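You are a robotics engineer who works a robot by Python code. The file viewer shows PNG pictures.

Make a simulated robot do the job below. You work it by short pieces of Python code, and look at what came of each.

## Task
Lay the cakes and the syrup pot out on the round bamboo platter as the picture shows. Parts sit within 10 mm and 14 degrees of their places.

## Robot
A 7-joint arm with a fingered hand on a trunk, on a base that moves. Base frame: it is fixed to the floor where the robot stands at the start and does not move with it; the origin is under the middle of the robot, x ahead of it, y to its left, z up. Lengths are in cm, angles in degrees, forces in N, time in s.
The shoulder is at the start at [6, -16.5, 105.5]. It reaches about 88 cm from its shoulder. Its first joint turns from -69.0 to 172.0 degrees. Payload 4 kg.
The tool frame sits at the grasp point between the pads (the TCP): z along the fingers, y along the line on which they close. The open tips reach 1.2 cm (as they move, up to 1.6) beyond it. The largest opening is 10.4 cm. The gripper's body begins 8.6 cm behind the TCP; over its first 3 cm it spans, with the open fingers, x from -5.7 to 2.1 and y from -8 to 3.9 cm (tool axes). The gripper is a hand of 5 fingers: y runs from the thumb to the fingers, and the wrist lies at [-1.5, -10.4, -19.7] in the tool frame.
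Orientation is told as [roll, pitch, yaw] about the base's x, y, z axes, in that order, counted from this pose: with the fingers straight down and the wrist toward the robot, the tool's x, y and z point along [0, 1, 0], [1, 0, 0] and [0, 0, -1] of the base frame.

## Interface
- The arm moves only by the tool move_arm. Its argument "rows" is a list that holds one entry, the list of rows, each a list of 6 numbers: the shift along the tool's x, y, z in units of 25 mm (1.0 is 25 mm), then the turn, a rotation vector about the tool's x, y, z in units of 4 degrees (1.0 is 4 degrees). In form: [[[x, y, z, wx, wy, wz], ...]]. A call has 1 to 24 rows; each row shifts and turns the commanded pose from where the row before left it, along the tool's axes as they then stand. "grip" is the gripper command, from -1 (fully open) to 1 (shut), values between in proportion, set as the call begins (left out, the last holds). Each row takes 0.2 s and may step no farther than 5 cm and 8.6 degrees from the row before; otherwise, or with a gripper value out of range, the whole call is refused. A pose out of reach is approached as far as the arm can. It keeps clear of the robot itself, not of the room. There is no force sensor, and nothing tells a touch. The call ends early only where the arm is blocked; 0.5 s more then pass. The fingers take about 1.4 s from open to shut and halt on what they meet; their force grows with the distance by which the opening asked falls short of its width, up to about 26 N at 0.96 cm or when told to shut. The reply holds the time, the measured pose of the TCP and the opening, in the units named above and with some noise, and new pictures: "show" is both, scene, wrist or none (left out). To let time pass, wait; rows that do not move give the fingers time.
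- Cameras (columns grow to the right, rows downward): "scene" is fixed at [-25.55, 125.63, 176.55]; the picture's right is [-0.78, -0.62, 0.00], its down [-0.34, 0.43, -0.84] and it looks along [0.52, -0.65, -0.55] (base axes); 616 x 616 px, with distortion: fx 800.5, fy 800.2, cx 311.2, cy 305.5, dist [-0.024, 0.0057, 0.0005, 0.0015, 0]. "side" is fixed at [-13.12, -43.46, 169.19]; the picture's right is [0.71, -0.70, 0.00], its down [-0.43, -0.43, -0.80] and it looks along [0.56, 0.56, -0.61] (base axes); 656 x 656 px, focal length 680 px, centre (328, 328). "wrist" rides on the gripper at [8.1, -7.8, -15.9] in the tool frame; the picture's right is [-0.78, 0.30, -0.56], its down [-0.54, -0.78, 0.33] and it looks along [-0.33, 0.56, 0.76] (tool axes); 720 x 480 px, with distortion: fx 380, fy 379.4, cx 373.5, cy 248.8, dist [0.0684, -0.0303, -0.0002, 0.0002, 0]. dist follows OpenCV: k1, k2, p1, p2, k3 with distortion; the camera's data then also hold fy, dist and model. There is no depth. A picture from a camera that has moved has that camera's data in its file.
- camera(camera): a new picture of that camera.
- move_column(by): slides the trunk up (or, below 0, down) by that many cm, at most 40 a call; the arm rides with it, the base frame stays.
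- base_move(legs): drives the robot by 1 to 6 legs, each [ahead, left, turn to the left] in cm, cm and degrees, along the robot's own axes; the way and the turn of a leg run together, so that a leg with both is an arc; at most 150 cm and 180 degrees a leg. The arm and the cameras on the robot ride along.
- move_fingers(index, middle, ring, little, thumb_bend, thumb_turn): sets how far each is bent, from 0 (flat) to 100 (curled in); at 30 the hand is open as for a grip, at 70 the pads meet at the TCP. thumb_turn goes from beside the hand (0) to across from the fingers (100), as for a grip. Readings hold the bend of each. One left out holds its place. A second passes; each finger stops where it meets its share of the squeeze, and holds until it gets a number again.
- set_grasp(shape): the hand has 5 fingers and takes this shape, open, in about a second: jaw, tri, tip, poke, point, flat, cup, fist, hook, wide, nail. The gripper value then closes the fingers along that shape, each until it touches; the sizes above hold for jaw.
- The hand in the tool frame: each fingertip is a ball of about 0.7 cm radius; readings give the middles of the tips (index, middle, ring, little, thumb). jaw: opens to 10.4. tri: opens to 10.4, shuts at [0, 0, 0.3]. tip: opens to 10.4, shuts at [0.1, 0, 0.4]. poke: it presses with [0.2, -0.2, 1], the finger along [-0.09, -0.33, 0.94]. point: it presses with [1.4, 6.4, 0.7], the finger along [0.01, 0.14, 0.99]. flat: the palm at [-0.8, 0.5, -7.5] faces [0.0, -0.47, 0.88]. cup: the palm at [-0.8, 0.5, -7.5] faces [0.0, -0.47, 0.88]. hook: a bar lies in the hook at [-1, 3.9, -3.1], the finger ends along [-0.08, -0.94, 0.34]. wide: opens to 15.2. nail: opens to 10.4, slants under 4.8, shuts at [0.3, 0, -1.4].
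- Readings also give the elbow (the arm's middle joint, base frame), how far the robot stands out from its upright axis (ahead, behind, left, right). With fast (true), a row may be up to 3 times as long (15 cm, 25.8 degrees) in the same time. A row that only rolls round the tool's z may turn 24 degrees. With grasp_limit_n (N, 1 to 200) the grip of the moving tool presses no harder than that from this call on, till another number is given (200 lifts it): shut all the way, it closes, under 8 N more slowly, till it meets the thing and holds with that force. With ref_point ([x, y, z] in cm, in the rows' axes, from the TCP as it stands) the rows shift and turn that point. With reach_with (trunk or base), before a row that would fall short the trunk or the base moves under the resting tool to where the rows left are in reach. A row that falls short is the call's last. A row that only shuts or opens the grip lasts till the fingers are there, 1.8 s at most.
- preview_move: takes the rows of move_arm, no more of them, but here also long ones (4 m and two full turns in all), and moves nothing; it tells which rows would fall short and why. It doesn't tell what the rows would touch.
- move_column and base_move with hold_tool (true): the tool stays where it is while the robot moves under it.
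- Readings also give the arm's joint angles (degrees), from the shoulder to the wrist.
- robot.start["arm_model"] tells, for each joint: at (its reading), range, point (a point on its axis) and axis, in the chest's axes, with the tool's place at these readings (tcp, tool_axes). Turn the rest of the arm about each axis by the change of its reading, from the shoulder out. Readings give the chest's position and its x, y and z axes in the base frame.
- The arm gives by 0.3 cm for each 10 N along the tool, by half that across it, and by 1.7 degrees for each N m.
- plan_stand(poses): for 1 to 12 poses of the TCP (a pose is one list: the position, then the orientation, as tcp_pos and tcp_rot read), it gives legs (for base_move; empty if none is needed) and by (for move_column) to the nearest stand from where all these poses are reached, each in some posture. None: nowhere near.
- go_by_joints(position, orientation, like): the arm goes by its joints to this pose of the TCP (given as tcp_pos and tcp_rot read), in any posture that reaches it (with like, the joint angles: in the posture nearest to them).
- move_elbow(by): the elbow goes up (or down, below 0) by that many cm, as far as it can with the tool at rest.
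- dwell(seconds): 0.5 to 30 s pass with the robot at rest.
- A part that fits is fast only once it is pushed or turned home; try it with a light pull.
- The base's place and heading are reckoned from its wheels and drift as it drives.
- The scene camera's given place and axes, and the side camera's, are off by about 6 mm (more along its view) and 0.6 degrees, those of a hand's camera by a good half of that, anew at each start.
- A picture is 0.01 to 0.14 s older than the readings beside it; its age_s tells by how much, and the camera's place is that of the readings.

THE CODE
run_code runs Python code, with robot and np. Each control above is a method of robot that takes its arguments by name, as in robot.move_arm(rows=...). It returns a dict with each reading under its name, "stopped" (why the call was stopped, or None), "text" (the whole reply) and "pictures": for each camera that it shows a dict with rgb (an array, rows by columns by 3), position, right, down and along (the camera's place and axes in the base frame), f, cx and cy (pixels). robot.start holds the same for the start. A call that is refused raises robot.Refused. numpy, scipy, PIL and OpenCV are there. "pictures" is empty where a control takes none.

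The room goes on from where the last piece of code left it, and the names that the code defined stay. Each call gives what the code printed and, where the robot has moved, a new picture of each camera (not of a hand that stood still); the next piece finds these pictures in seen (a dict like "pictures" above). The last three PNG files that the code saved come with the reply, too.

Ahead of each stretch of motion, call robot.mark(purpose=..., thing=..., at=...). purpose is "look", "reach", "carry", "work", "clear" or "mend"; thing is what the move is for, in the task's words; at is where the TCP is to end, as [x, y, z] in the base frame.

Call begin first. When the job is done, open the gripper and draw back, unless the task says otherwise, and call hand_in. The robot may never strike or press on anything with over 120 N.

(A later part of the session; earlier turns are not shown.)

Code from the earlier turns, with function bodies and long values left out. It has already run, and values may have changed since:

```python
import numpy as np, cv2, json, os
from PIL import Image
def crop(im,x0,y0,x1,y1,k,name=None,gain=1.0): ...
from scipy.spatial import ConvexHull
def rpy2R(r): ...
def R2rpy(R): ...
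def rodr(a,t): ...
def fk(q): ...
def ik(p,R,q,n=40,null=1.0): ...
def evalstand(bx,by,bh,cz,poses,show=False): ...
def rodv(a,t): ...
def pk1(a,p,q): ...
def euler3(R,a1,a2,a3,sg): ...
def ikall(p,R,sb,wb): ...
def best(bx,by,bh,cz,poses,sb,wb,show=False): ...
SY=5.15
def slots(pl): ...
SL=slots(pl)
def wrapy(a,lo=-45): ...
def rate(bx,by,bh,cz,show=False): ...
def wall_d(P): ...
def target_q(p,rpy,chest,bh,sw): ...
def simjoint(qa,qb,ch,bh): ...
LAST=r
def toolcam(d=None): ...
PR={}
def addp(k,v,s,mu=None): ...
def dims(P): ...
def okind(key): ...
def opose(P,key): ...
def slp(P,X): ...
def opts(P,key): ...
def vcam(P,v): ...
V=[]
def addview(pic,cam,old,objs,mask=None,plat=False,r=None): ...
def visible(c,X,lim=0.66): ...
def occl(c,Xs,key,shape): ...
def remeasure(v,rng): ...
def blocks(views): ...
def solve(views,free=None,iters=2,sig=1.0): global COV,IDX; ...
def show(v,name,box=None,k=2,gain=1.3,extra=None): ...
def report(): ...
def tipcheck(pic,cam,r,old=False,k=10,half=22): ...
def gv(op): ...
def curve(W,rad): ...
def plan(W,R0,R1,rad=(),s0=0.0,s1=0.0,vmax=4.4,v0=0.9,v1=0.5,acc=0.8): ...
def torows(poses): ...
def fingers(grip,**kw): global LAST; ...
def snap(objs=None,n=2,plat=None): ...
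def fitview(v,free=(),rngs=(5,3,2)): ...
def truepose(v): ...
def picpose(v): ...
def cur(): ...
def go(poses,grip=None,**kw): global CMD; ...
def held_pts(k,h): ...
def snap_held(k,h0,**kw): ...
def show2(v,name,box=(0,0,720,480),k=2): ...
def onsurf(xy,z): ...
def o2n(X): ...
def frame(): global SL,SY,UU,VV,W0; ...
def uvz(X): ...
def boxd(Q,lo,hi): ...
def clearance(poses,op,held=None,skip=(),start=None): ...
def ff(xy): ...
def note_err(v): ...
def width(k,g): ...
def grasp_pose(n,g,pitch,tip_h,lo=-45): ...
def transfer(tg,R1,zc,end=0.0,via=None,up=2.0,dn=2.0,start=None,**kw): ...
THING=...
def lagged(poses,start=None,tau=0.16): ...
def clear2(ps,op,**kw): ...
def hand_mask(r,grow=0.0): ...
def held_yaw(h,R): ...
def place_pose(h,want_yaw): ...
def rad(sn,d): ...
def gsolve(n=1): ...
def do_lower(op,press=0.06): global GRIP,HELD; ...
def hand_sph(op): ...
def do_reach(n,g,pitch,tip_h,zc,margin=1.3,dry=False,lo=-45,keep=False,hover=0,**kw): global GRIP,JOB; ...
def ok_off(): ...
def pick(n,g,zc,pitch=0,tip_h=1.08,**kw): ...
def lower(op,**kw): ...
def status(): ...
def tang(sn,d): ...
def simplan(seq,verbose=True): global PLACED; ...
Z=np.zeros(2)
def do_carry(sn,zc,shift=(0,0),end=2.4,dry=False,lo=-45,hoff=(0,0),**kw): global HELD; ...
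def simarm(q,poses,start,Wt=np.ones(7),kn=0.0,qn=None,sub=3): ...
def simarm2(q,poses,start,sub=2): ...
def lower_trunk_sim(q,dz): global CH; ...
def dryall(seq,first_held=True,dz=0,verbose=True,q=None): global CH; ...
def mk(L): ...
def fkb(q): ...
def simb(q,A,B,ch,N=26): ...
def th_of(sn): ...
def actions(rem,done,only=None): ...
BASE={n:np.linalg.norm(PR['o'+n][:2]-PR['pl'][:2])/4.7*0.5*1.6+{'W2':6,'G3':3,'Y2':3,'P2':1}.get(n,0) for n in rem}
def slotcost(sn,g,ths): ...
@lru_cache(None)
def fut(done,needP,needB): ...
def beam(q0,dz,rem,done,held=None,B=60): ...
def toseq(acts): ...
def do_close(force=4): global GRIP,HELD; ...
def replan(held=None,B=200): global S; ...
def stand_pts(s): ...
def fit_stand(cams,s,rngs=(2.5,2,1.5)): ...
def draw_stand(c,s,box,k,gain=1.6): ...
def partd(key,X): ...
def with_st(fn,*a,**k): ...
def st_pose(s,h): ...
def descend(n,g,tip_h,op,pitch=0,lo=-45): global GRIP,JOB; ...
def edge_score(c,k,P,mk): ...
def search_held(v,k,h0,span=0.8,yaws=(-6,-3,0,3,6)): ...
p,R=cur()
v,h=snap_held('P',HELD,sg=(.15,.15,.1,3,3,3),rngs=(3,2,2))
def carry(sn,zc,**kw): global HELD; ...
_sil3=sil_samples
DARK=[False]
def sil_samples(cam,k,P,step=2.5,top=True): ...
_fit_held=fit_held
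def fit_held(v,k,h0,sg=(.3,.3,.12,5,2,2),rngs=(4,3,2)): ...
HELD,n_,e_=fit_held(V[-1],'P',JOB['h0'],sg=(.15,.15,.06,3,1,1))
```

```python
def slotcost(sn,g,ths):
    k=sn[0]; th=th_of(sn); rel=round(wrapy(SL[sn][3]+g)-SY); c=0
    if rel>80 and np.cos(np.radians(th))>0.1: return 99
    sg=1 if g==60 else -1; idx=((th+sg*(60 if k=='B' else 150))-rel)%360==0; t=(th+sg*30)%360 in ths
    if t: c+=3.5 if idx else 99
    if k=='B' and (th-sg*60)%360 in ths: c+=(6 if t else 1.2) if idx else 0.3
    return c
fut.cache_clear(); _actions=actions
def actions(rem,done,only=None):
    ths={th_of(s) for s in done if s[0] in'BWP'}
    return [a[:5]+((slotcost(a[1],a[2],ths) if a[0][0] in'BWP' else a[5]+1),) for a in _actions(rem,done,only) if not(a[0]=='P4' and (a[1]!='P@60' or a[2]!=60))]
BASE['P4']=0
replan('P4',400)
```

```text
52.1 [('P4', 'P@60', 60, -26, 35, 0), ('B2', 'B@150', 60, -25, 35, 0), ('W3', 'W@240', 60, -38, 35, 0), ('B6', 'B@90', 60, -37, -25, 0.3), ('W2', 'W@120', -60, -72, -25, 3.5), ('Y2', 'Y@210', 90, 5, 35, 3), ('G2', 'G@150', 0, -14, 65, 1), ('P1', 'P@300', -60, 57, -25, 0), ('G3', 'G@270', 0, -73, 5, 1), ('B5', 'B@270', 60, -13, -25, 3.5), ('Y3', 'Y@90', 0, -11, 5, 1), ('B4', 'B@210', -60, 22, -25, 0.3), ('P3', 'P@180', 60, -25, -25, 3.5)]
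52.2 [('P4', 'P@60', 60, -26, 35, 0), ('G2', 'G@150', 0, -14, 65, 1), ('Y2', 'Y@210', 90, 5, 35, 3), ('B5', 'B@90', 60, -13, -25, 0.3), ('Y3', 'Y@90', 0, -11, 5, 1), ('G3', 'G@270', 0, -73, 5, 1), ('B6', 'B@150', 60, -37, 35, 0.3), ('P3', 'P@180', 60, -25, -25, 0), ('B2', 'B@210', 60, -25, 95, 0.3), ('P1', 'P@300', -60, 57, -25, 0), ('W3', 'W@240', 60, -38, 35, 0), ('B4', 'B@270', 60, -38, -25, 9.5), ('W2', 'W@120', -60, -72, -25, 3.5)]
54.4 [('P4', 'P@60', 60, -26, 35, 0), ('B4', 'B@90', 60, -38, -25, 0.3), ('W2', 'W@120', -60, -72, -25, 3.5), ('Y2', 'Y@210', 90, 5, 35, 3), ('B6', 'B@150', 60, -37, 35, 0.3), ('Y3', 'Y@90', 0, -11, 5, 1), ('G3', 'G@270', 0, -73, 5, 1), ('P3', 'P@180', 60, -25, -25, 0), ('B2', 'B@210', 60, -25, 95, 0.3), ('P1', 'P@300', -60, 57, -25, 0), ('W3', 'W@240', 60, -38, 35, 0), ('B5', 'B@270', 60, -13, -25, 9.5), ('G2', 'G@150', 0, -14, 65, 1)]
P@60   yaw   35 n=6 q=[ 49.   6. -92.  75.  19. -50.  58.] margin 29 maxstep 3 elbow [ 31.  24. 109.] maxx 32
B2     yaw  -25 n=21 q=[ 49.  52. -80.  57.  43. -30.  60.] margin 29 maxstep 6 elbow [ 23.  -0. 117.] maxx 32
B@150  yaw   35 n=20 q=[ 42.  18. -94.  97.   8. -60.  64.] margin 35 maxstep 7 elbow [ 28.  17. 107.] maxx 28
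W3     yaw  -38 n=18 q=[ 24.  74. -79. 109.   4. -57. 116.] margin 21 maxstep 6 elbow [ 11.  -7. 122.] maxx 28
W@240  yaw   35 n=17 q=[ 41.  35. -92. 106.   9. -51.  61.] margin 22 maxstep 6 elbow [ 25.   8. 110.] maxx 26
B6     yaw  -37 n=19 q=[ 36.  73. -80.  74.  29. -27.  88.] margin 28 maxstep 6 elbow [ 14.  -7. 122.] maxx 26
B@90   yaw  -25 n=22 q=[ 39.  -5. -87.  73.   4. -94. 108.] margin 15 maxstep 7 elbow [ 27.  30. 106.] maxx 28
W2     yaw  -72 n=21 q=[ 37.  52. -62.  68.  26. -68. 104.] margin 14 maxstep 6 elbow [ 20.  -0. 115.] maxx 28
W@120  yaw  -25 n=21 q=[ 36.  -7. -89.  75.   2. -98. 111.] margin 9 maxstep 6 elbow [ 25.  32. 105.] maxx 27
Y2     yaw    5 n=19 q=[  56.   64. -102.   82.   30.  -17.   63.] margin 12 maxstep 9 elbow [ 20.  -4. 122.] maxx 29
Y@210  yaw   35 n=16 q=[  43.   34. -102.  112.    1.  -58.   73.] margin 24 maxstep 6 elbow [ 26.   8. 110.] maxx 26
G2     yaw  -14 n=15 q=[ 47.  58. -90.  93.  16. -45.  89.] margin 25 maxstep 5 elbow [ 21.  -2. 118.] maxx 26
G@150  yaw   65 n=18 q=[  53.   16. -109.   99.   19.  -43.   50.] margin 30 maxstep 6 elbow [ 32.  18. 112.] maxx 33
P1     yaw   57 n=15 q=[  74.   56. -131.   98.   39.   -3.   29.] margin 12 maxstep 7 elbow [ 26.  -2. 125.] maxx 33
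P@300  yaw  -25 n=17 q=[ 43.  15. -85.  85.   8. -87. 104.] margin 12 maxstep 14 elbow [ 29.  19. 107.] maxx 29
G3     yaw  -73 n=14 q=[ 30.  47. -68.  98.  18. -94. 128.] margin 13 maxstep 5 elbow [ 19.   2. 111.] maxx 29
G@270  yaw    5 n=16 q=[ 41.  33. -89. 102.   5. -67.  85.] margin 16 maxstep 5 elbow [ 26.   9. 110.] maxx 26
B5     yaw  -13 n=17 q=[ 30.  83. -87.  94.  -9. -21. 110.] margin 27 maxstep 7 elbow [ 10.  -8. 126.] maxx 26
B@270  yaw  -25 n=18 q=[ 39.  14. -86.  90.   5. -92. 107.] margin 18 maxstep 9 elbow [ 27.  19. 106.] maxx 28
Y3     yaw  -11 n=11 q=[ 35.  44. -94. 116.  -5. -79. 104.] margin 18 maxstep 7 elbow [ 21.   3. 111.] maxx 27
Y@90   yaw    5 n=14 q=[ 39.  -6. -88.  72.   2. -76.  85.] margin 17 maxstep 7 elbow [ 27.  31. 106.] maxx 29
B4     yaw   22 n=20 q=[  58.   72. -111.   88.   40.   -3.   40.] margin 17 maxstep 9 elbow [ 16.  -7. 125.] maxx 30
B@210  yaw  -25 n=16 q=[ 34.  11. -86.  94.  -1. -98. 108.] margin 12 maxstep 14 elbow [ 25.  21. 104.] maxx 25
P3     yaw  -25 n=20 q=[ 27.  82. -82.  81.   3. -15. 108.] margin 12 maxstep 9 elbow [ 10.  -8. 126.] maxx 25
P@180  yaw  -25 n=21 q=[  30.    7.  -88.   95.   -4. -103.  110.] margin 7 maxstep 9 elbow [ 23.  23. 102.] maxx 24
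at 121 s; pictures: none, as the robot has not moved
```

```python
def slotcost(sn,g,ths):
    k=sn[0]; th=th_of(sn); rel=round(wrapy(SL[sn][3]+g)-SY); c=0
    if rel>80 and np.cos(np.radians(th))>0.1: return 99
    sg=1 if g==60 else -1; idx=((th+sg*(60 if k=='B' else 150))-rel)%360==0; t=(th+sg*30)%360 in ths
    if t: c+=TC if idx else 99
    if k=='B' and (th-sg*60)%360 in ths: c+=(15 if t else 1.2) if idx else 0.3
    return c
TC=14; fut.cache_clear(); replan('P4',400)
```

```text
71.6 [('P4', 'P@60', 60, -26, 35, 0), ('G2', 'G@150', 0, -14, 65, 1), ('B2', 'B@90', 60, -25, -25, 0.3), ('Y3', 'Y@90', 0, -11, 5, 1), ('G3', 'G@270', 0, -73, 5, 1), ('W3', 'W@120', 60, -38, 95, 0), ('Y2', 'Y@210', 0, 95, 125, 1), ('P1', 'P@300', -60, 57, -25, 0), ('B6', 'B@150', 60, -37, 35, 0.3), ('B4', 'B@270', -60, 22, 35, 0.3), ('P3', 'P@180', 60, -25, -25, 0), ('B5', 'B@210', 60, -13, 95, 0.3), ('W2', 'W@240', 60, 48, 35, 14)]
71.8 [('P4', 'P@60', 60, -26, 35, 0), ('Y2', 'Y@210', 90, 5, 35, 3), ('B5', 'B@90', 60, -13, -25, 0.3), ('Y3', 'Y@90', 0, -11, 5, 1), ('G3', 'G@270', 0, -73, 5, 1), ('W3', 'W@120', 60, -38, 95, 0), ('P1', 'P@300', -60, 57, -25, 0), ('B6', 'B@150', 60, -37, 35, 0.3), ('B4', 'B@270', -60, 22, 35, 0.3), ('P3', 'P@180', 60, -25, -25, 0), ('B2', 'B@210', 60, -25, 95, 0.3), ('W2', 'W@240', 60, 48, 35, 14), ('G2', 'G@150', 0, -14, 65, 1)]
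75.8 [('P4', 'P@60', 60, -26, 35, 0), ('G2', 'G@150', 0, -14, 65, 1), ('Y2', 'Y@210', 90, 5, 35, 3), ('B5', 'B@90', 60, -13, -25, 0.3), ('Y3', 'Y@90', 0, -11, 5, 1), ('G3', 'G@270', 0, -73, 5, 1), ('B6', 'B@150', 60, -37, 35, 0.3), ('P3', 'P@180', 60, -25, -25, 0), ('B2', 'B@210', 60, -25, 95, 0.3), ('P1', 'P@300', -60, 57, -25, 0), ('B4', 'B@270', -60, 22, 35, 0.3), ('W3', 'W@240', 60, -38, 35, 14), ('W2', 'W@120', -60, -72, -25, 14)]
P@60   yaw   35 n=6 q=[ 49.   6. -92.  75.  19. -50.  58.] margin 29 maxstep 3 elbow [ 31.  24. 109.] maxx 32
G2     yaw  -14 n=17 q=[ 40.  57. -80.  93.  16. -46.  83.] margin 29 maxstep 6 elbow [ 20.  -2. 117.] maxx 32
G@150  yaw   65 n=18 q=[  48.   18. -102.   99.   20.  -45.   42.] margin 30 maxstep 6 elbow [ 30.  17. 109.] maxx 31
B2     yaw  -25 n=21 q=[ 50.  53. -82.  57.  43. -30.  62.] margin 32 maxstep 7 elbow [ 24.  -0. 118.] maxx 31
B@90   yaw  -25 n=21 q=[ 41.  -5. -89.  73.   7. -93. 110.] margin 16 maxstep 7 elbow [ 28.  30. 106.] maxx 30
Y3     yaw  -11 n=13 q=[ 38.  44. -99. 116.  -3. -79. 107.] margin 15 maxstep 8 elbow [ 22.   3. 111.] maxx 29
Y@90   yaw    5 n=14 q=[ 42.  -6. -91.  72.   5. -76.  88.] margin 17 maxstep 7 elbow [ 28.  31. 107.] maxx 30
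G3     yaw  -73 n=18 q=[ 20.  43. -53.  98.  10. -97. 120.] margin 9 maxstep 6 elbow [ 16.   3. 108.] maxx 29
G@270  yaw    5 n=16 q=[ 33.  32. -78. 102.   3. -68.  76.] margin 14 maxstep 5 elbow [ 23.   9. 107.] maxx 23
W3     yaw  -38 n=15 q=[ 15.  73. -67. 109.   4. -57. 113.] margin 25 maxstep 6 elbow [ 10.  -7. 121.] maxx 23
W@120  yaw   95 n=24 q=[  61.   10. -108.   79.   79.  -29.  -25.] margin 21 maxstep 10 elbow [ 35.  22. 115.] maxx 36
Y2     yaw   95 n=19 q=[  55.   42.  -87.   29.  132.  -75. -124.] margin 27 maxstep 10 elbow [ 28.   4. 117.] maxx 36
Y@210  yaw  125 n=16 q=[  58.   28. -104.   91.   99.  -45.  -74.] margin 30 maxstep 11 elbow [ 32.  11. 115.] maxx 32
P1     yaw   57 n=15 q=[  54.   61. -103.   98.   75.  -14.  -18.] margin 38 maxstep 8 elbow [ 21.  -3. 121.] maxx 32
P@300  yaw  -25 n=17 q=[ 31.  12. -68.  85.  -4. -87.  91.] margin 24 maxstep 20 elbow [ 24.  20. 103.] maxx 24
B6     yaw  -37 n=19 q=[ 17.  70. -52.  74.  31. -31.  75.] margin 23 maxstep 7 elbow [ 11.  -6. 120.] maxx 24
B@150  yaw   35 n=22 q=[ 28.  17. -77.  97.   4. -61.  49.] margin 27 maxstep 6 elbow [ 22.  17. 103.] maxx 22
B4     yaw   22 n=18 q=[ 39.  73. -86.  88.  71.  -8.   3.] margin 29 maxstep 11 elbow [ 14.  -7. 123.] maxx 22
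B@270  yaw   35 n=16 q=[ 33.  28. -75.  97.  15. -52.  43.] margin 34 maxstep 12 elbow [ 23.  11. 106.] maxx 24
P3     yaw  -25 n=20 q=[  6.  81. -57.  81.  12. -15.  94.] margin 28 maxstep 6 elbow [  8.  -8. 125.] maxx 24
P@180  yaw  -25 n=21 q=[  18.    6.  -75.   95.  -18. -100.   97.] margin 9 maxstep 9 elbow [ 16.  24. 100.] maxx 17
B5     yaw  -13 n=19 q=[  6.  82. -60.  94.  -2. -20. 100.] margin 9 maxstep 10 elbow [  8.  -8. 125.] maxx 17
B@210  yaw   95 n=22 q=[ 54.  27. -97.  89.  79. -35. -38.] margin 30 maxstep 11 elbow [ 31.  12. 113.] maxx 31
W2     yaw   48 n=19 q=[ 46.  51. -71.  31. 136. -55. -97.] margin 28 maxstep 9 elbow [ 23.  -0. 116.] maxx 31
W@240  yaw   35 n=18 q=[ 34.  35. -83. 106.   9. -52.  53.] margin 29 maxstep 31 elbow [ 23.   8. 108.] maxx 23
at 121 s; pictures: none, as the robot has not moved
```

```python
HELD,n_,e_=fit_held(V[-1],'P',HELD,sg=(.15,.15,.06,3,1,1),rngs=(2,))
lower(4.73)
SEQ=[('B2','B@90',60,tang('B@90',0.15),1.05,-45),('W3','W@120',60,Z,1.05,-45),('Y2','Y@210',0,Z,1.1,-45),('G2','G@150',0,Z,1.1,-45),('Y3','Y@90',0,Z,1.1,-45),('G3','G@270',0,Z,1.1,(-100,-45)),
('P1','P@300',-60,Z,1.05,-45),('B6','B@150',60,tang('B@150',0.1),1.05,-45),('B4','B@270',-60,Z,1.05,-45),('P3','P@180',60,Z,1.05,-45),('B5','B@210',60,Z,1.05,-45),('W2','W@240',60,rad('W@240',0.4)+tang('W@240',-0.1),1.1,-45)]
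print(dryall(SEQ,first_held=False)); simplan([s[:5]+(-45,) for s in SEQ])
```

```text
lower [-0.02  0.19 -2.61] turn -0.6 {}
t=122.4 n=5 tcp=[47.23, 60.98, 80.03] [0.1, 0.1, 32.7] err=[-0.04 -0.14  0.07] [0.  0.1 0.1] open=2.91 q=[47.9, 5.3, -91.6, 75.5, 17.3, -52.3, 59.7] elb=[30.91, 24.35, 109.01] 
t=124.0 tcp=[47.18, 60.95, 80.02] [0.1, 0.0, 32.7] open=4.72 tips=[-0.05, 3.11, 0.38] [-0.06, -3.19, 0.35] 
fit (170, 0.13)
P4 placed: off slot [-0.02 -0.03] deg 0.2
B2     yaw  -25 n=21 q=[ 48.  52. -79.  56.  43. -30.  60.] margin 28 maxstep 6 elbow [ 23.  -0. 117.] maxx 32
B@90   yaw  -25 n=21 q=[ 41.  -5. -89.  73.   7. -93. 110.] margin 16 maxstep 7 elbow [ 28.  30. 106.] maxx 29
W3     yaw  -38 n=19 q=[ 31.  74. -87. 109.   4. -57. 119.] margin 13 maxstep 7 elbow [ 12.  -7. 122.] maxx 29
W@120  yaw   95 n=24 q=[  83.   -8. -147.   79.   48.    4.   43.] margin -8 maxstep 28 elbow [ 39.  32. 126.] maxx 39
Y2     yaw   95 n=19 q=[  69.   36. -149.   28.    9.   71.   43.] margin -8 maxstep 12 elbow [ 32.   7. 120.] maxx 40
Y@210  yaw  125 n=16 q=[  86.    7. -150.   91.   -1.   19.   54.] margin -9 maxstep 11 elbow [ 39.  22. 128.] maxx 40
G2     yaw  -14 n=24 q=[  65.   56. -115.   92.   15.  -42.  103.] margin -3 maxstep 5 elbow [ 25.  -2. 122.] maxx 40
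G@150  yaw   65 n=18 q=[  66.   10. -125.   99.   14.  -38.   72.] margin 22 maxstep 6 elbow [ 36.  22. 117.] maxx 37
Y3     yaw  -11 n=16 q=[  50.   41. -113.  116.    0.  -79.  117.] margin 21 maxstep 5 elbow [ 26.   4. 114.] maxx 37
Y@90   yaw    5 n=14 q=[ 42.  -6. -91.  72.   5. -76.  88.] margin 17 maxstep 9 elbow [ 28.  31. 107.] maxx 33
G3     yaw  -73 n=19 q=[ 20.  43. -54.  98.  10. -96. 120.] margin 9 maxstep 6 elbow [ 16.   3. 108.] maxx 29
G@270  yaw    5 n=16 q=[ 33.  32. -78. 102.   3. -68.  77.] margin 14 maxstep 5 elbow [ 23.   9. 107.] maxx 23
P1     yaw   57 n=13 q=[  65.   59. -118.   98.   71.   -8.   -9.] margin 29 maxstep 18 elbow [ 23.  -3. 123.] maxx 23
P@300  yaw  -25 n=17 q=[ 34.  13. -73.  85.  -1. -87.  95.] margin 24 maxstep 18 elbow [ 25.  20. 104.] maxx 26
B6     yaw  -37 n=20 q=[ 22.  71. -61.  73.  31. -29.  79.] margin 23 maxstep 7 elbow [ 12.  -6. 120.] maxx 26
B@150  yaw   35 n=22 q=[ 32.  18. -82.  97.   5. -61.  53.] margin 27 maxstep 6 elbow [ 24.  17. 104.] maxx 24
B4     yaw   22 n=18 q=[ 46.  73. -95.  88.  67.  -6.   9.] margin 29 maxstep 11 elbow [ 15.  -7. 123.] maxx 24
B@270  yaw   35 n=16 q=[ 36.  29. -80.  97.  15. -51.  47.] margin 34 maxstep 12 elbow [ 25.  11. 107.] maxx 25
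P3     yaw  -25 n=20 q=[ 13.  81. -65.  81.   9. -15.  99.] margin 28 maxstep 6 elbow [  9.  -8. 125.] maxx 25
P@180  yaw  -25 n=21 q=[  21.    6.  -79.   95.  -14. -102.  101.] margin 8 maxstep 9 elbow [ 18.  23. 100.] maxx 19
B5     yaw  -13 n=19 q=[ 13.  82. -68.  94.  -5. -20. 103.] margin 8 maxstep 10 elbow [  9.  -8. 126.] maxx 19
B@210  yaw   95 n=22 q=[  60.   26. -106.   89.   83.  -29.  -36.] margin 30 maxstep 11 elbow [ 33.  12. 116.] maxx 33
W2     yaw   48 n=19 q=[ 48.  52. -78.  30. 142. -54. -99.] margin 22 maxstep 9 elbow [ 23.  -0. 117.] maxx 33
W@240  yaw   35 n=18 q=[ 40.  35. -90. 106.   9. -51.  59.] margin 23 maxstep 37 elbow [ 25.   8. 110.] maxx 25
[ -9. -37. -71. -40.]
B2 B@90 -25 0.15 {'B3*': (0.27, 'idx')} {'B3*': (0.01, 'idx')} {'B3*': (-0.14, 'idx')}
W3 W@120 95 0.0 {} {} {}
Y2 Y@210 125 0.0 {} {} {}
G2 G@150 65 0.0 {} {} {}
Y3 Y@90 5 0.0 {} {} {}
G3 G@270 5 0.0 {} {} {}
P1 P@300 -25 0.0 {'Y1*': (0.53, 'idx')} {'Y1*': (0.51, 'idx')} {'Y1*': (0.51, 'idx')}
B6 B@150 35 0.1 {'B2*': (0.46, 'idx')} {'B2*': (0.16, 'idx')} {'B2*': (-0.08, 'idx')}
B4 B@270 35 0.0 {'B1*': (0.5, 'idx')} {'B1*': (0.2, 'idx')} {'B1*': (-0.06, 'idx')}
P3 P@180 -25 0.0 {} {} {'G2*': (0.63, 'thumb')}
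B5 B@210 95 0.0 {'B6*': (0.42, 'idx')} {'B6*': (0.13, 'idx')} {'B6*': (-0.1, 'idx')}
W2 W@240 35 0.41 {'B4*': (0.26, 'idx')} {'Y2*': (0.66, 'thumb'), 'B4*': (0.01, 'idx')} {'Y2*': (0.64, 'thumb'), 'B4*': (-0.19, 'idx')}
at 124 s; pictures: scene, wrist, side, a.png
```

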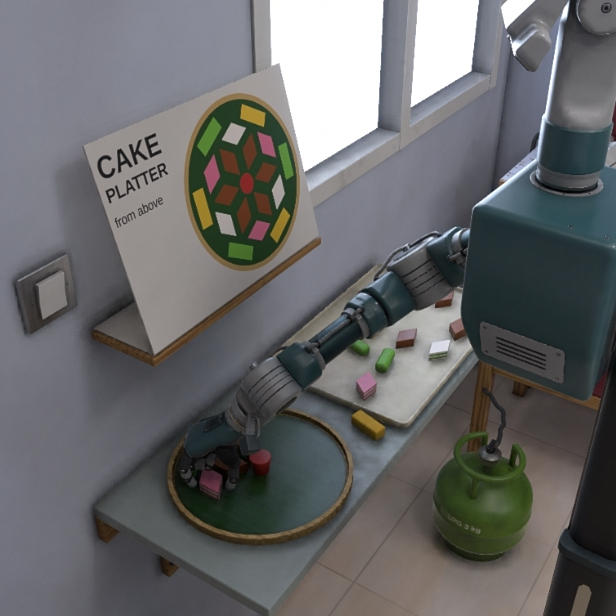

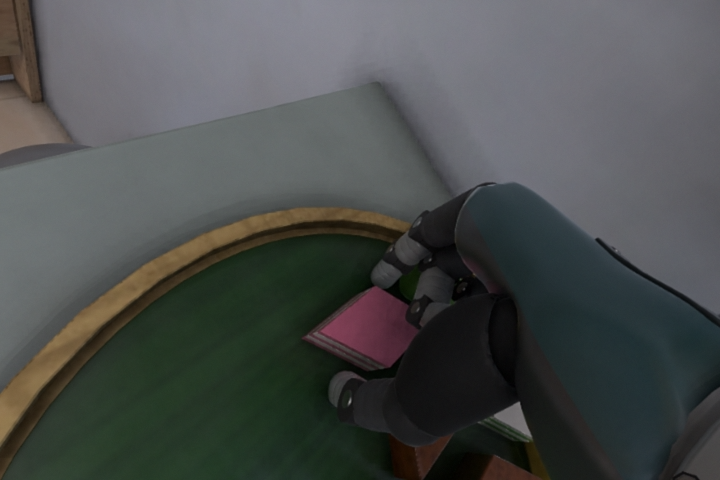

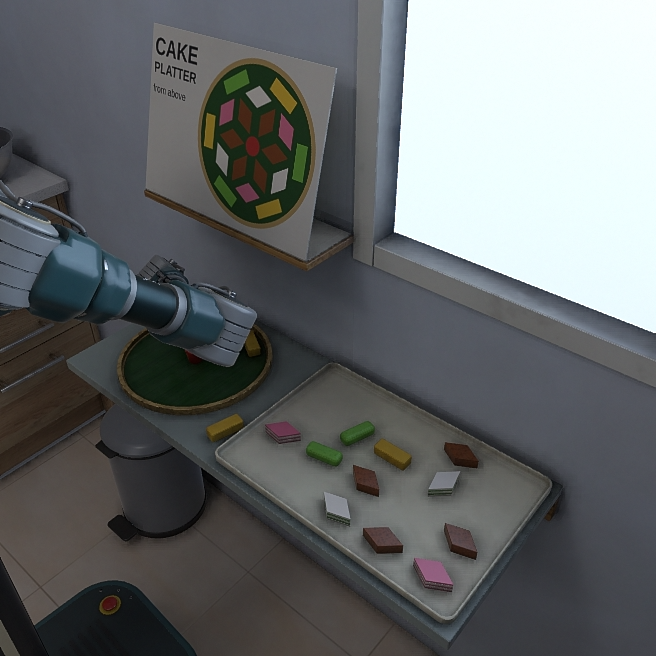

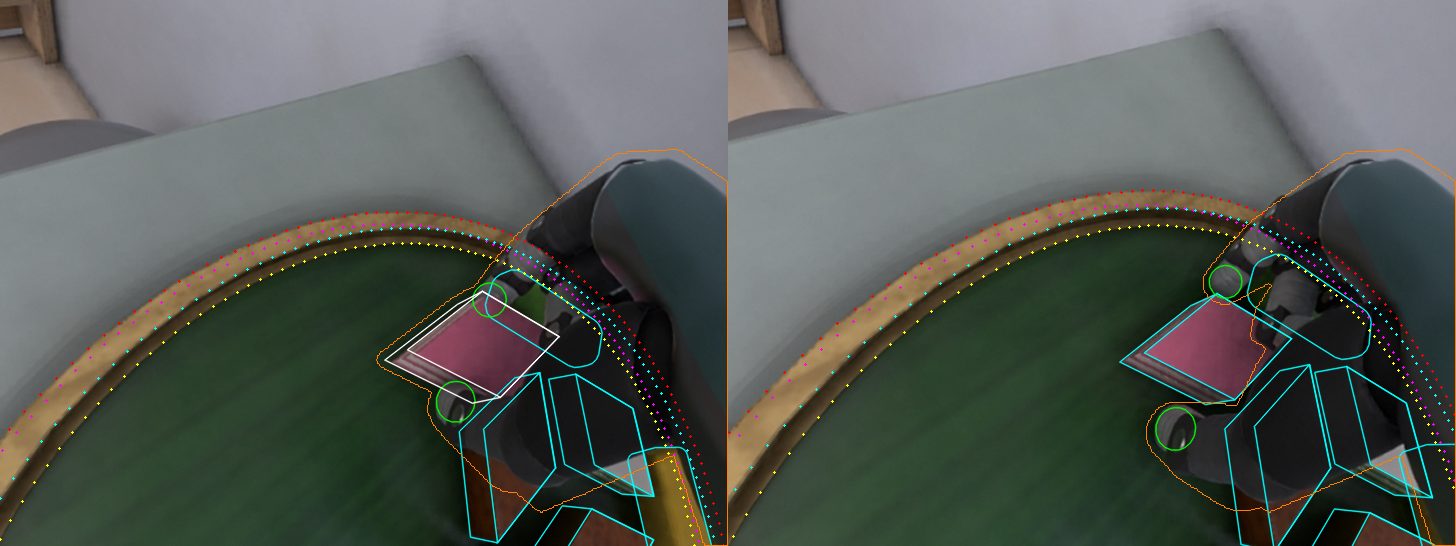

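```python
def pick(n,g,zc,pitch=0,tip_h=1.03,force=7,**kw):
    v=do_reach(n,g,pitch,tip_h,zc,**kw); a=show2(v,None,(200,150,560,480),2); Image.fromarray(a).save('b.png'); ok_off(); assert JOB['off'][2]<0.17
    v=do_close(force); Image.fromarray(np.hstack([a,show2(v,None,(200,150,560,480),2)])).save('b.png')
print(gsolve())
pick('B2',60,(84.3,83.8),up=2.3,dn=2.2,via=[52,28,84.3],vmax=4.8)
```

```text
(8411, 0.15)
B2 reach 21 [60.2 -2.5 80. ] [  0.   0. -25.] op 4.73 {'wall': (1.61, 'idx', 18.0), 'B2': (0.6, 'idx', 20.0), 'G1*': (0.85, 'idx', 0.0)} left: (0.64, 'thumb', 0.0) every row is in reach
t=129.5 n=21 tcp=[60.22, -2.41, 79.86] [-0.1, 0.2, -25.2] err=[ 0.02  0.09 -0.09] [-0.   0.2  0.1] open=4.73 q=[48.2, 52.4, -79.2, 57.3, 41.9, -30.7, 60.8] elb=[23.35, -0.14, 117.43] 
fit (29, 0.21)
part off pinch (tool) [-0.08  0.   -0.1 ] err [ 0.07  0.07 -0.02]
t=131.1 tcp=[60.19, -2.42, 79.85] [-0.1, 0.2, -25.2] open=2.8 tips=[-0.07, 2.05, 0.36] [0.02, -2.46, 0.35] 
exp  [ -0.08  -0.09   1.31 119.61  -0.3    0.06]
held [ -0.1   -0.08   1.32 118.44  -0.28   0.03] 32 0.15
at 131 s; pictures: scene, wrist, side, b.png
```

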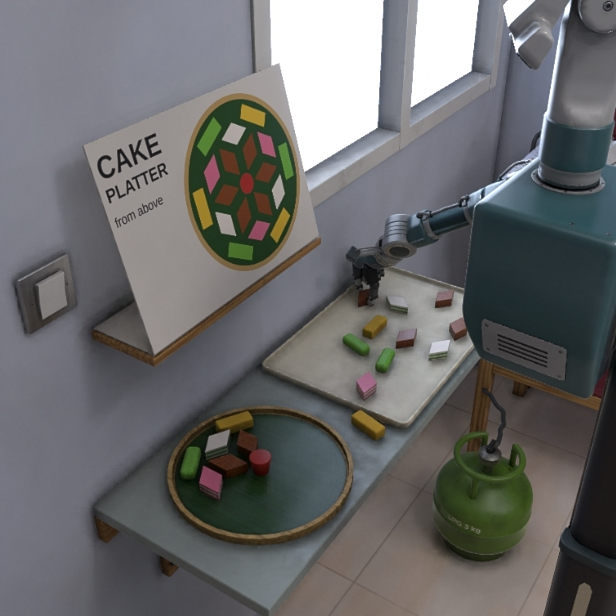

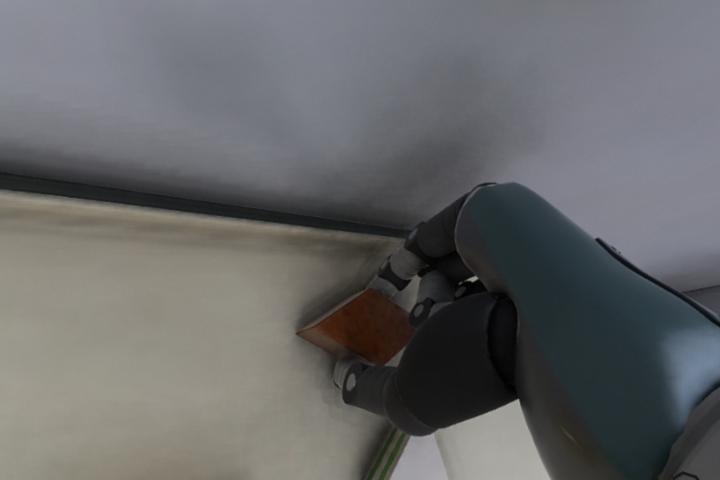

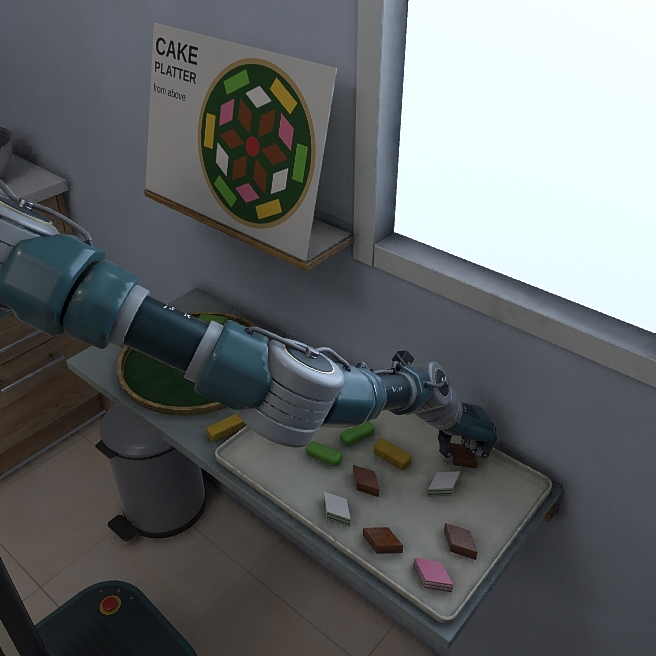

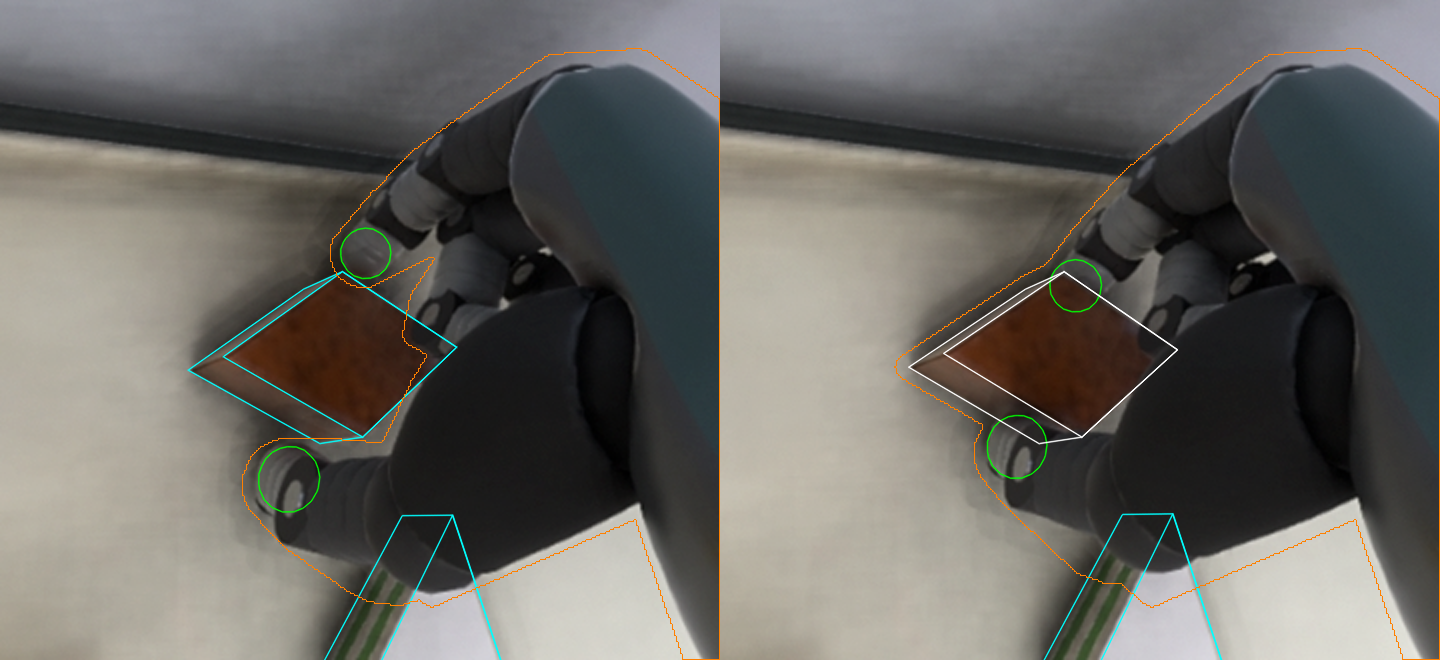

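```python
carry('B@90',(83.9,84.9),shift=tang('B@90',0.25),hoff=rad('B@90',0.25),end=3.3,via=[47,28,84.9],vmax=4.8); print(HELD.round(2))
```

```text
B@90 carry 20 [42.9 58.3 80. ] [  0.   0. -24.] {'wall': (1.71, 'idx', 0.0), 'Pot*': (0.56, 'held', 20.5)} every row is in reach 
  descent {'Pot*': (0.66, 'held', np.int64(0)), 'B3*': (0.29, 'idx', np.int64(0))}
t=136.2 n=20 tcp=[43.06, 58.46, 83.36] [0.0, 0.0, -23.9] err=[ 0.04 -0.08  0.06] [ 0.   0.  -0.2] open=2.65 q=[40.4, -3.8, -85.5, 78.7, 4.3, -97.8, 105.4] elb=[27.7, 29.86, 106.51] 
held [ -0.05  -0.02   1.31 119.11  -0.62  -0.  ] 62 0.12
fit (318, 0.21)
err [-0.05 -0.02  0.14] slip [ 0.05  0.06 -0.01  0.67 -0.33 -0.03]
[ -0.05  -0.01   1.31 119.15  -0.71   0.01]
at 136 s; pictures: scene, wrist, side, a.png
```

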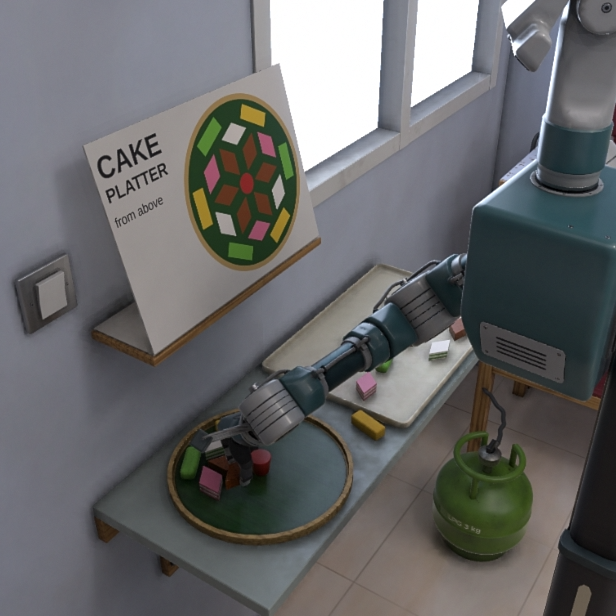

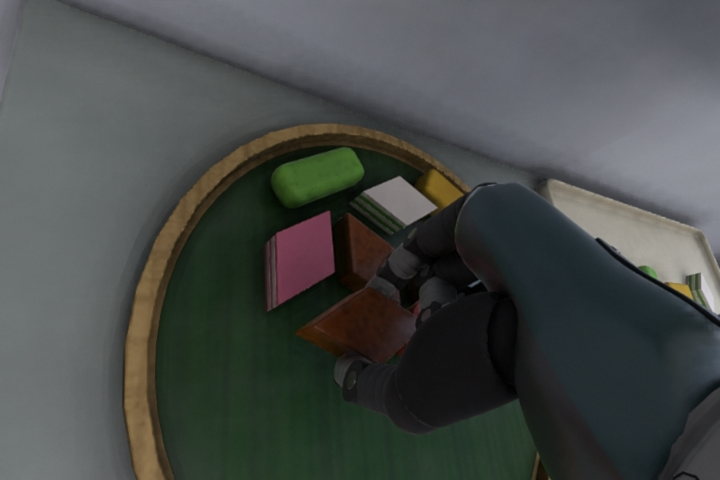

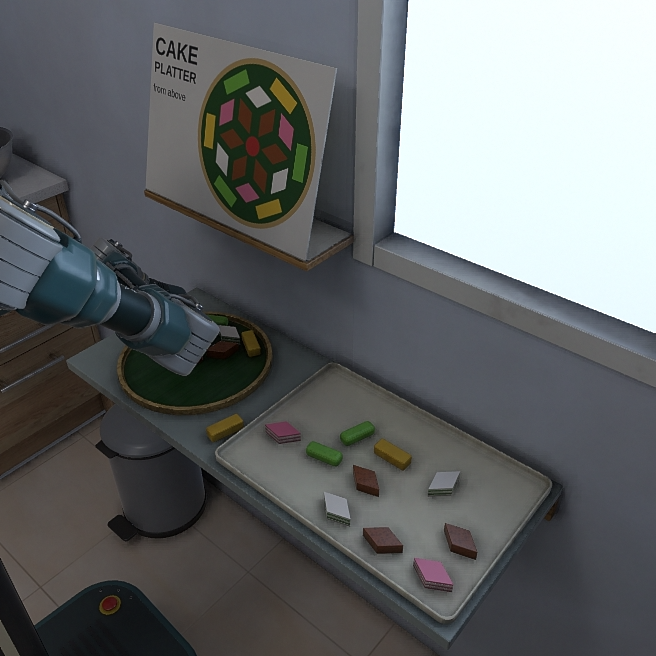

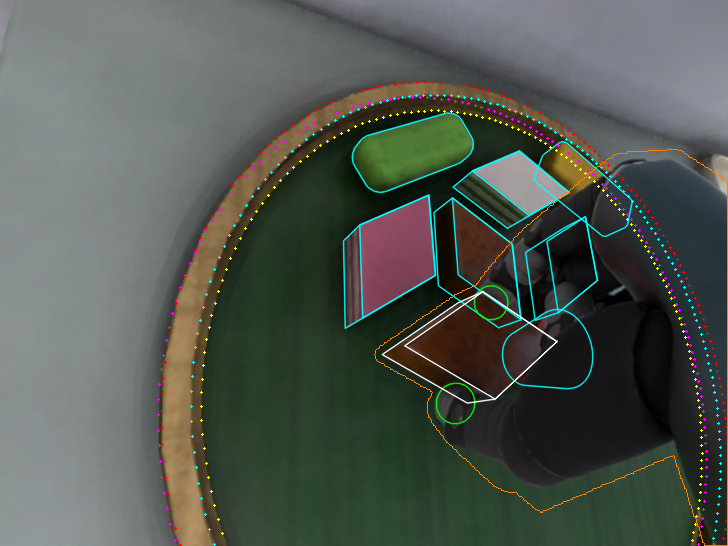

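```python
lower(3.75); status()
def prelift(h=2.2):
    p,R=cur(); go([(p+[0,0,h*f],R) for f in(0.35,1.0)])
print(gsolve())
prelift(2.2)
pick('Y3',0,(84.4,83.6),tip_h=1.15,up=1.2,dn=2.3,v0=1.3)
```

```text
lower [-0.11 -0.23 -3.47] turn -0.6 {'Pot*': (0.78, 'curl', np.int64(0)), 'B3*': (0.16, 'idx', np.int64(0))}
t=137.4 n=5 tcp=[42.88, 58.45, 80.05] [0.1, 0.0, -24.4] err=[-0.03  0.14  0.22] [ 0.1 -0.  -0. ] open=2.65 q=[38.8, -4.6, -87.3, 72.9, 3.4, -92.8, 107.6] elb=[26.71, 30.41, 105.61] 
t=138.7 tcp=[42.84, 58.21, 79.81] [0.0, 0.0, -24.4] open=3.86 tips=[0.02, 2.71, 0.45] [0.04, -2.87, 0.23] 
fit (373, 0.19)
B2 placed: off slot [-0.28  0.08] deg 1.3
Pot* Pot     off [-0.01 -0.01] = 0.02 cm, 0.0 deg
Y1*  Y@330   off [-0.21  0.12] = 0.24 cm, -0.1 deg
G1*  G@30    off [-0.12  0.03] = 0.12 cm, -0.3 deg
B1*  B@330   off [ 0.03 -0.04] = 0.06 cm, -0.3 deg
W1*  W@0     off [ 0.3  -0.05] = 0.30 cm, -0.1 deg
B3*  B@30    off [-0.36  0.18] = 0.40 cm, -1.4 deg
P4*  P@60    off [-0.02 -0.03] = 0.04 cm, 0.3 deg
B2*  B@90    off [-0.28  0.08] = 0.29 cm, 1.3 deg
(9131, 0.15)
t=139.5 n=2 tcp=[43.0, 58.21, 82.18] [0.1, 0.0, -24.5] err=[ 0.09 -0.1   0.15] [ 0.1 -0.  -0.1] open=3.72 q=[39.6, -3.6, -86.1, 77.0, 3.9, -96.1, 106.5] elb=[27.23, 30.08, 106.1] 
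Y3 reach 12 [35.4 32.3 79.6] [  0.   0. -11.] op 7.9 {'Y3': (0.63, 'thumb', 11.5), 'B3*': (0.41, 'idx', 0.0)} left: (0.73, 'thumb', 0.0) every row is in reach
t=142.3 n=12 tcp=[35.57, 32.43, 79.6] [0.2, 0.0, -10.6] err=[0.08 0.09 0.06] [ 0.2 -0.   0.1] open=8.1 q=[35.7, 43.8, -96.0, 115.4, -4.5, -79.1, 105.5] elb=[21.21, 3.32, 110.7] 
fit (186, 0.18)
part off pinch (tool) [-0.11  0.06 -0.04] err [-0.08  0.15  0.07]
t=144.9 tcp=[35.36, 32.57, 79.61] [0.2, 0.0, -10.7] open=5.95 tips=[0.03, 3.62, 0.36] [0.04, -3.96, 0.31] 
exp  [-0.12 -0.1   1.49  0.43  0.15 -0.15]
held [-0.07 -0.08  1.47  0.14  0.39  0.16] 104 0.3
at 145 s; pictures: scene, wrist, side, a.png, b.png
```

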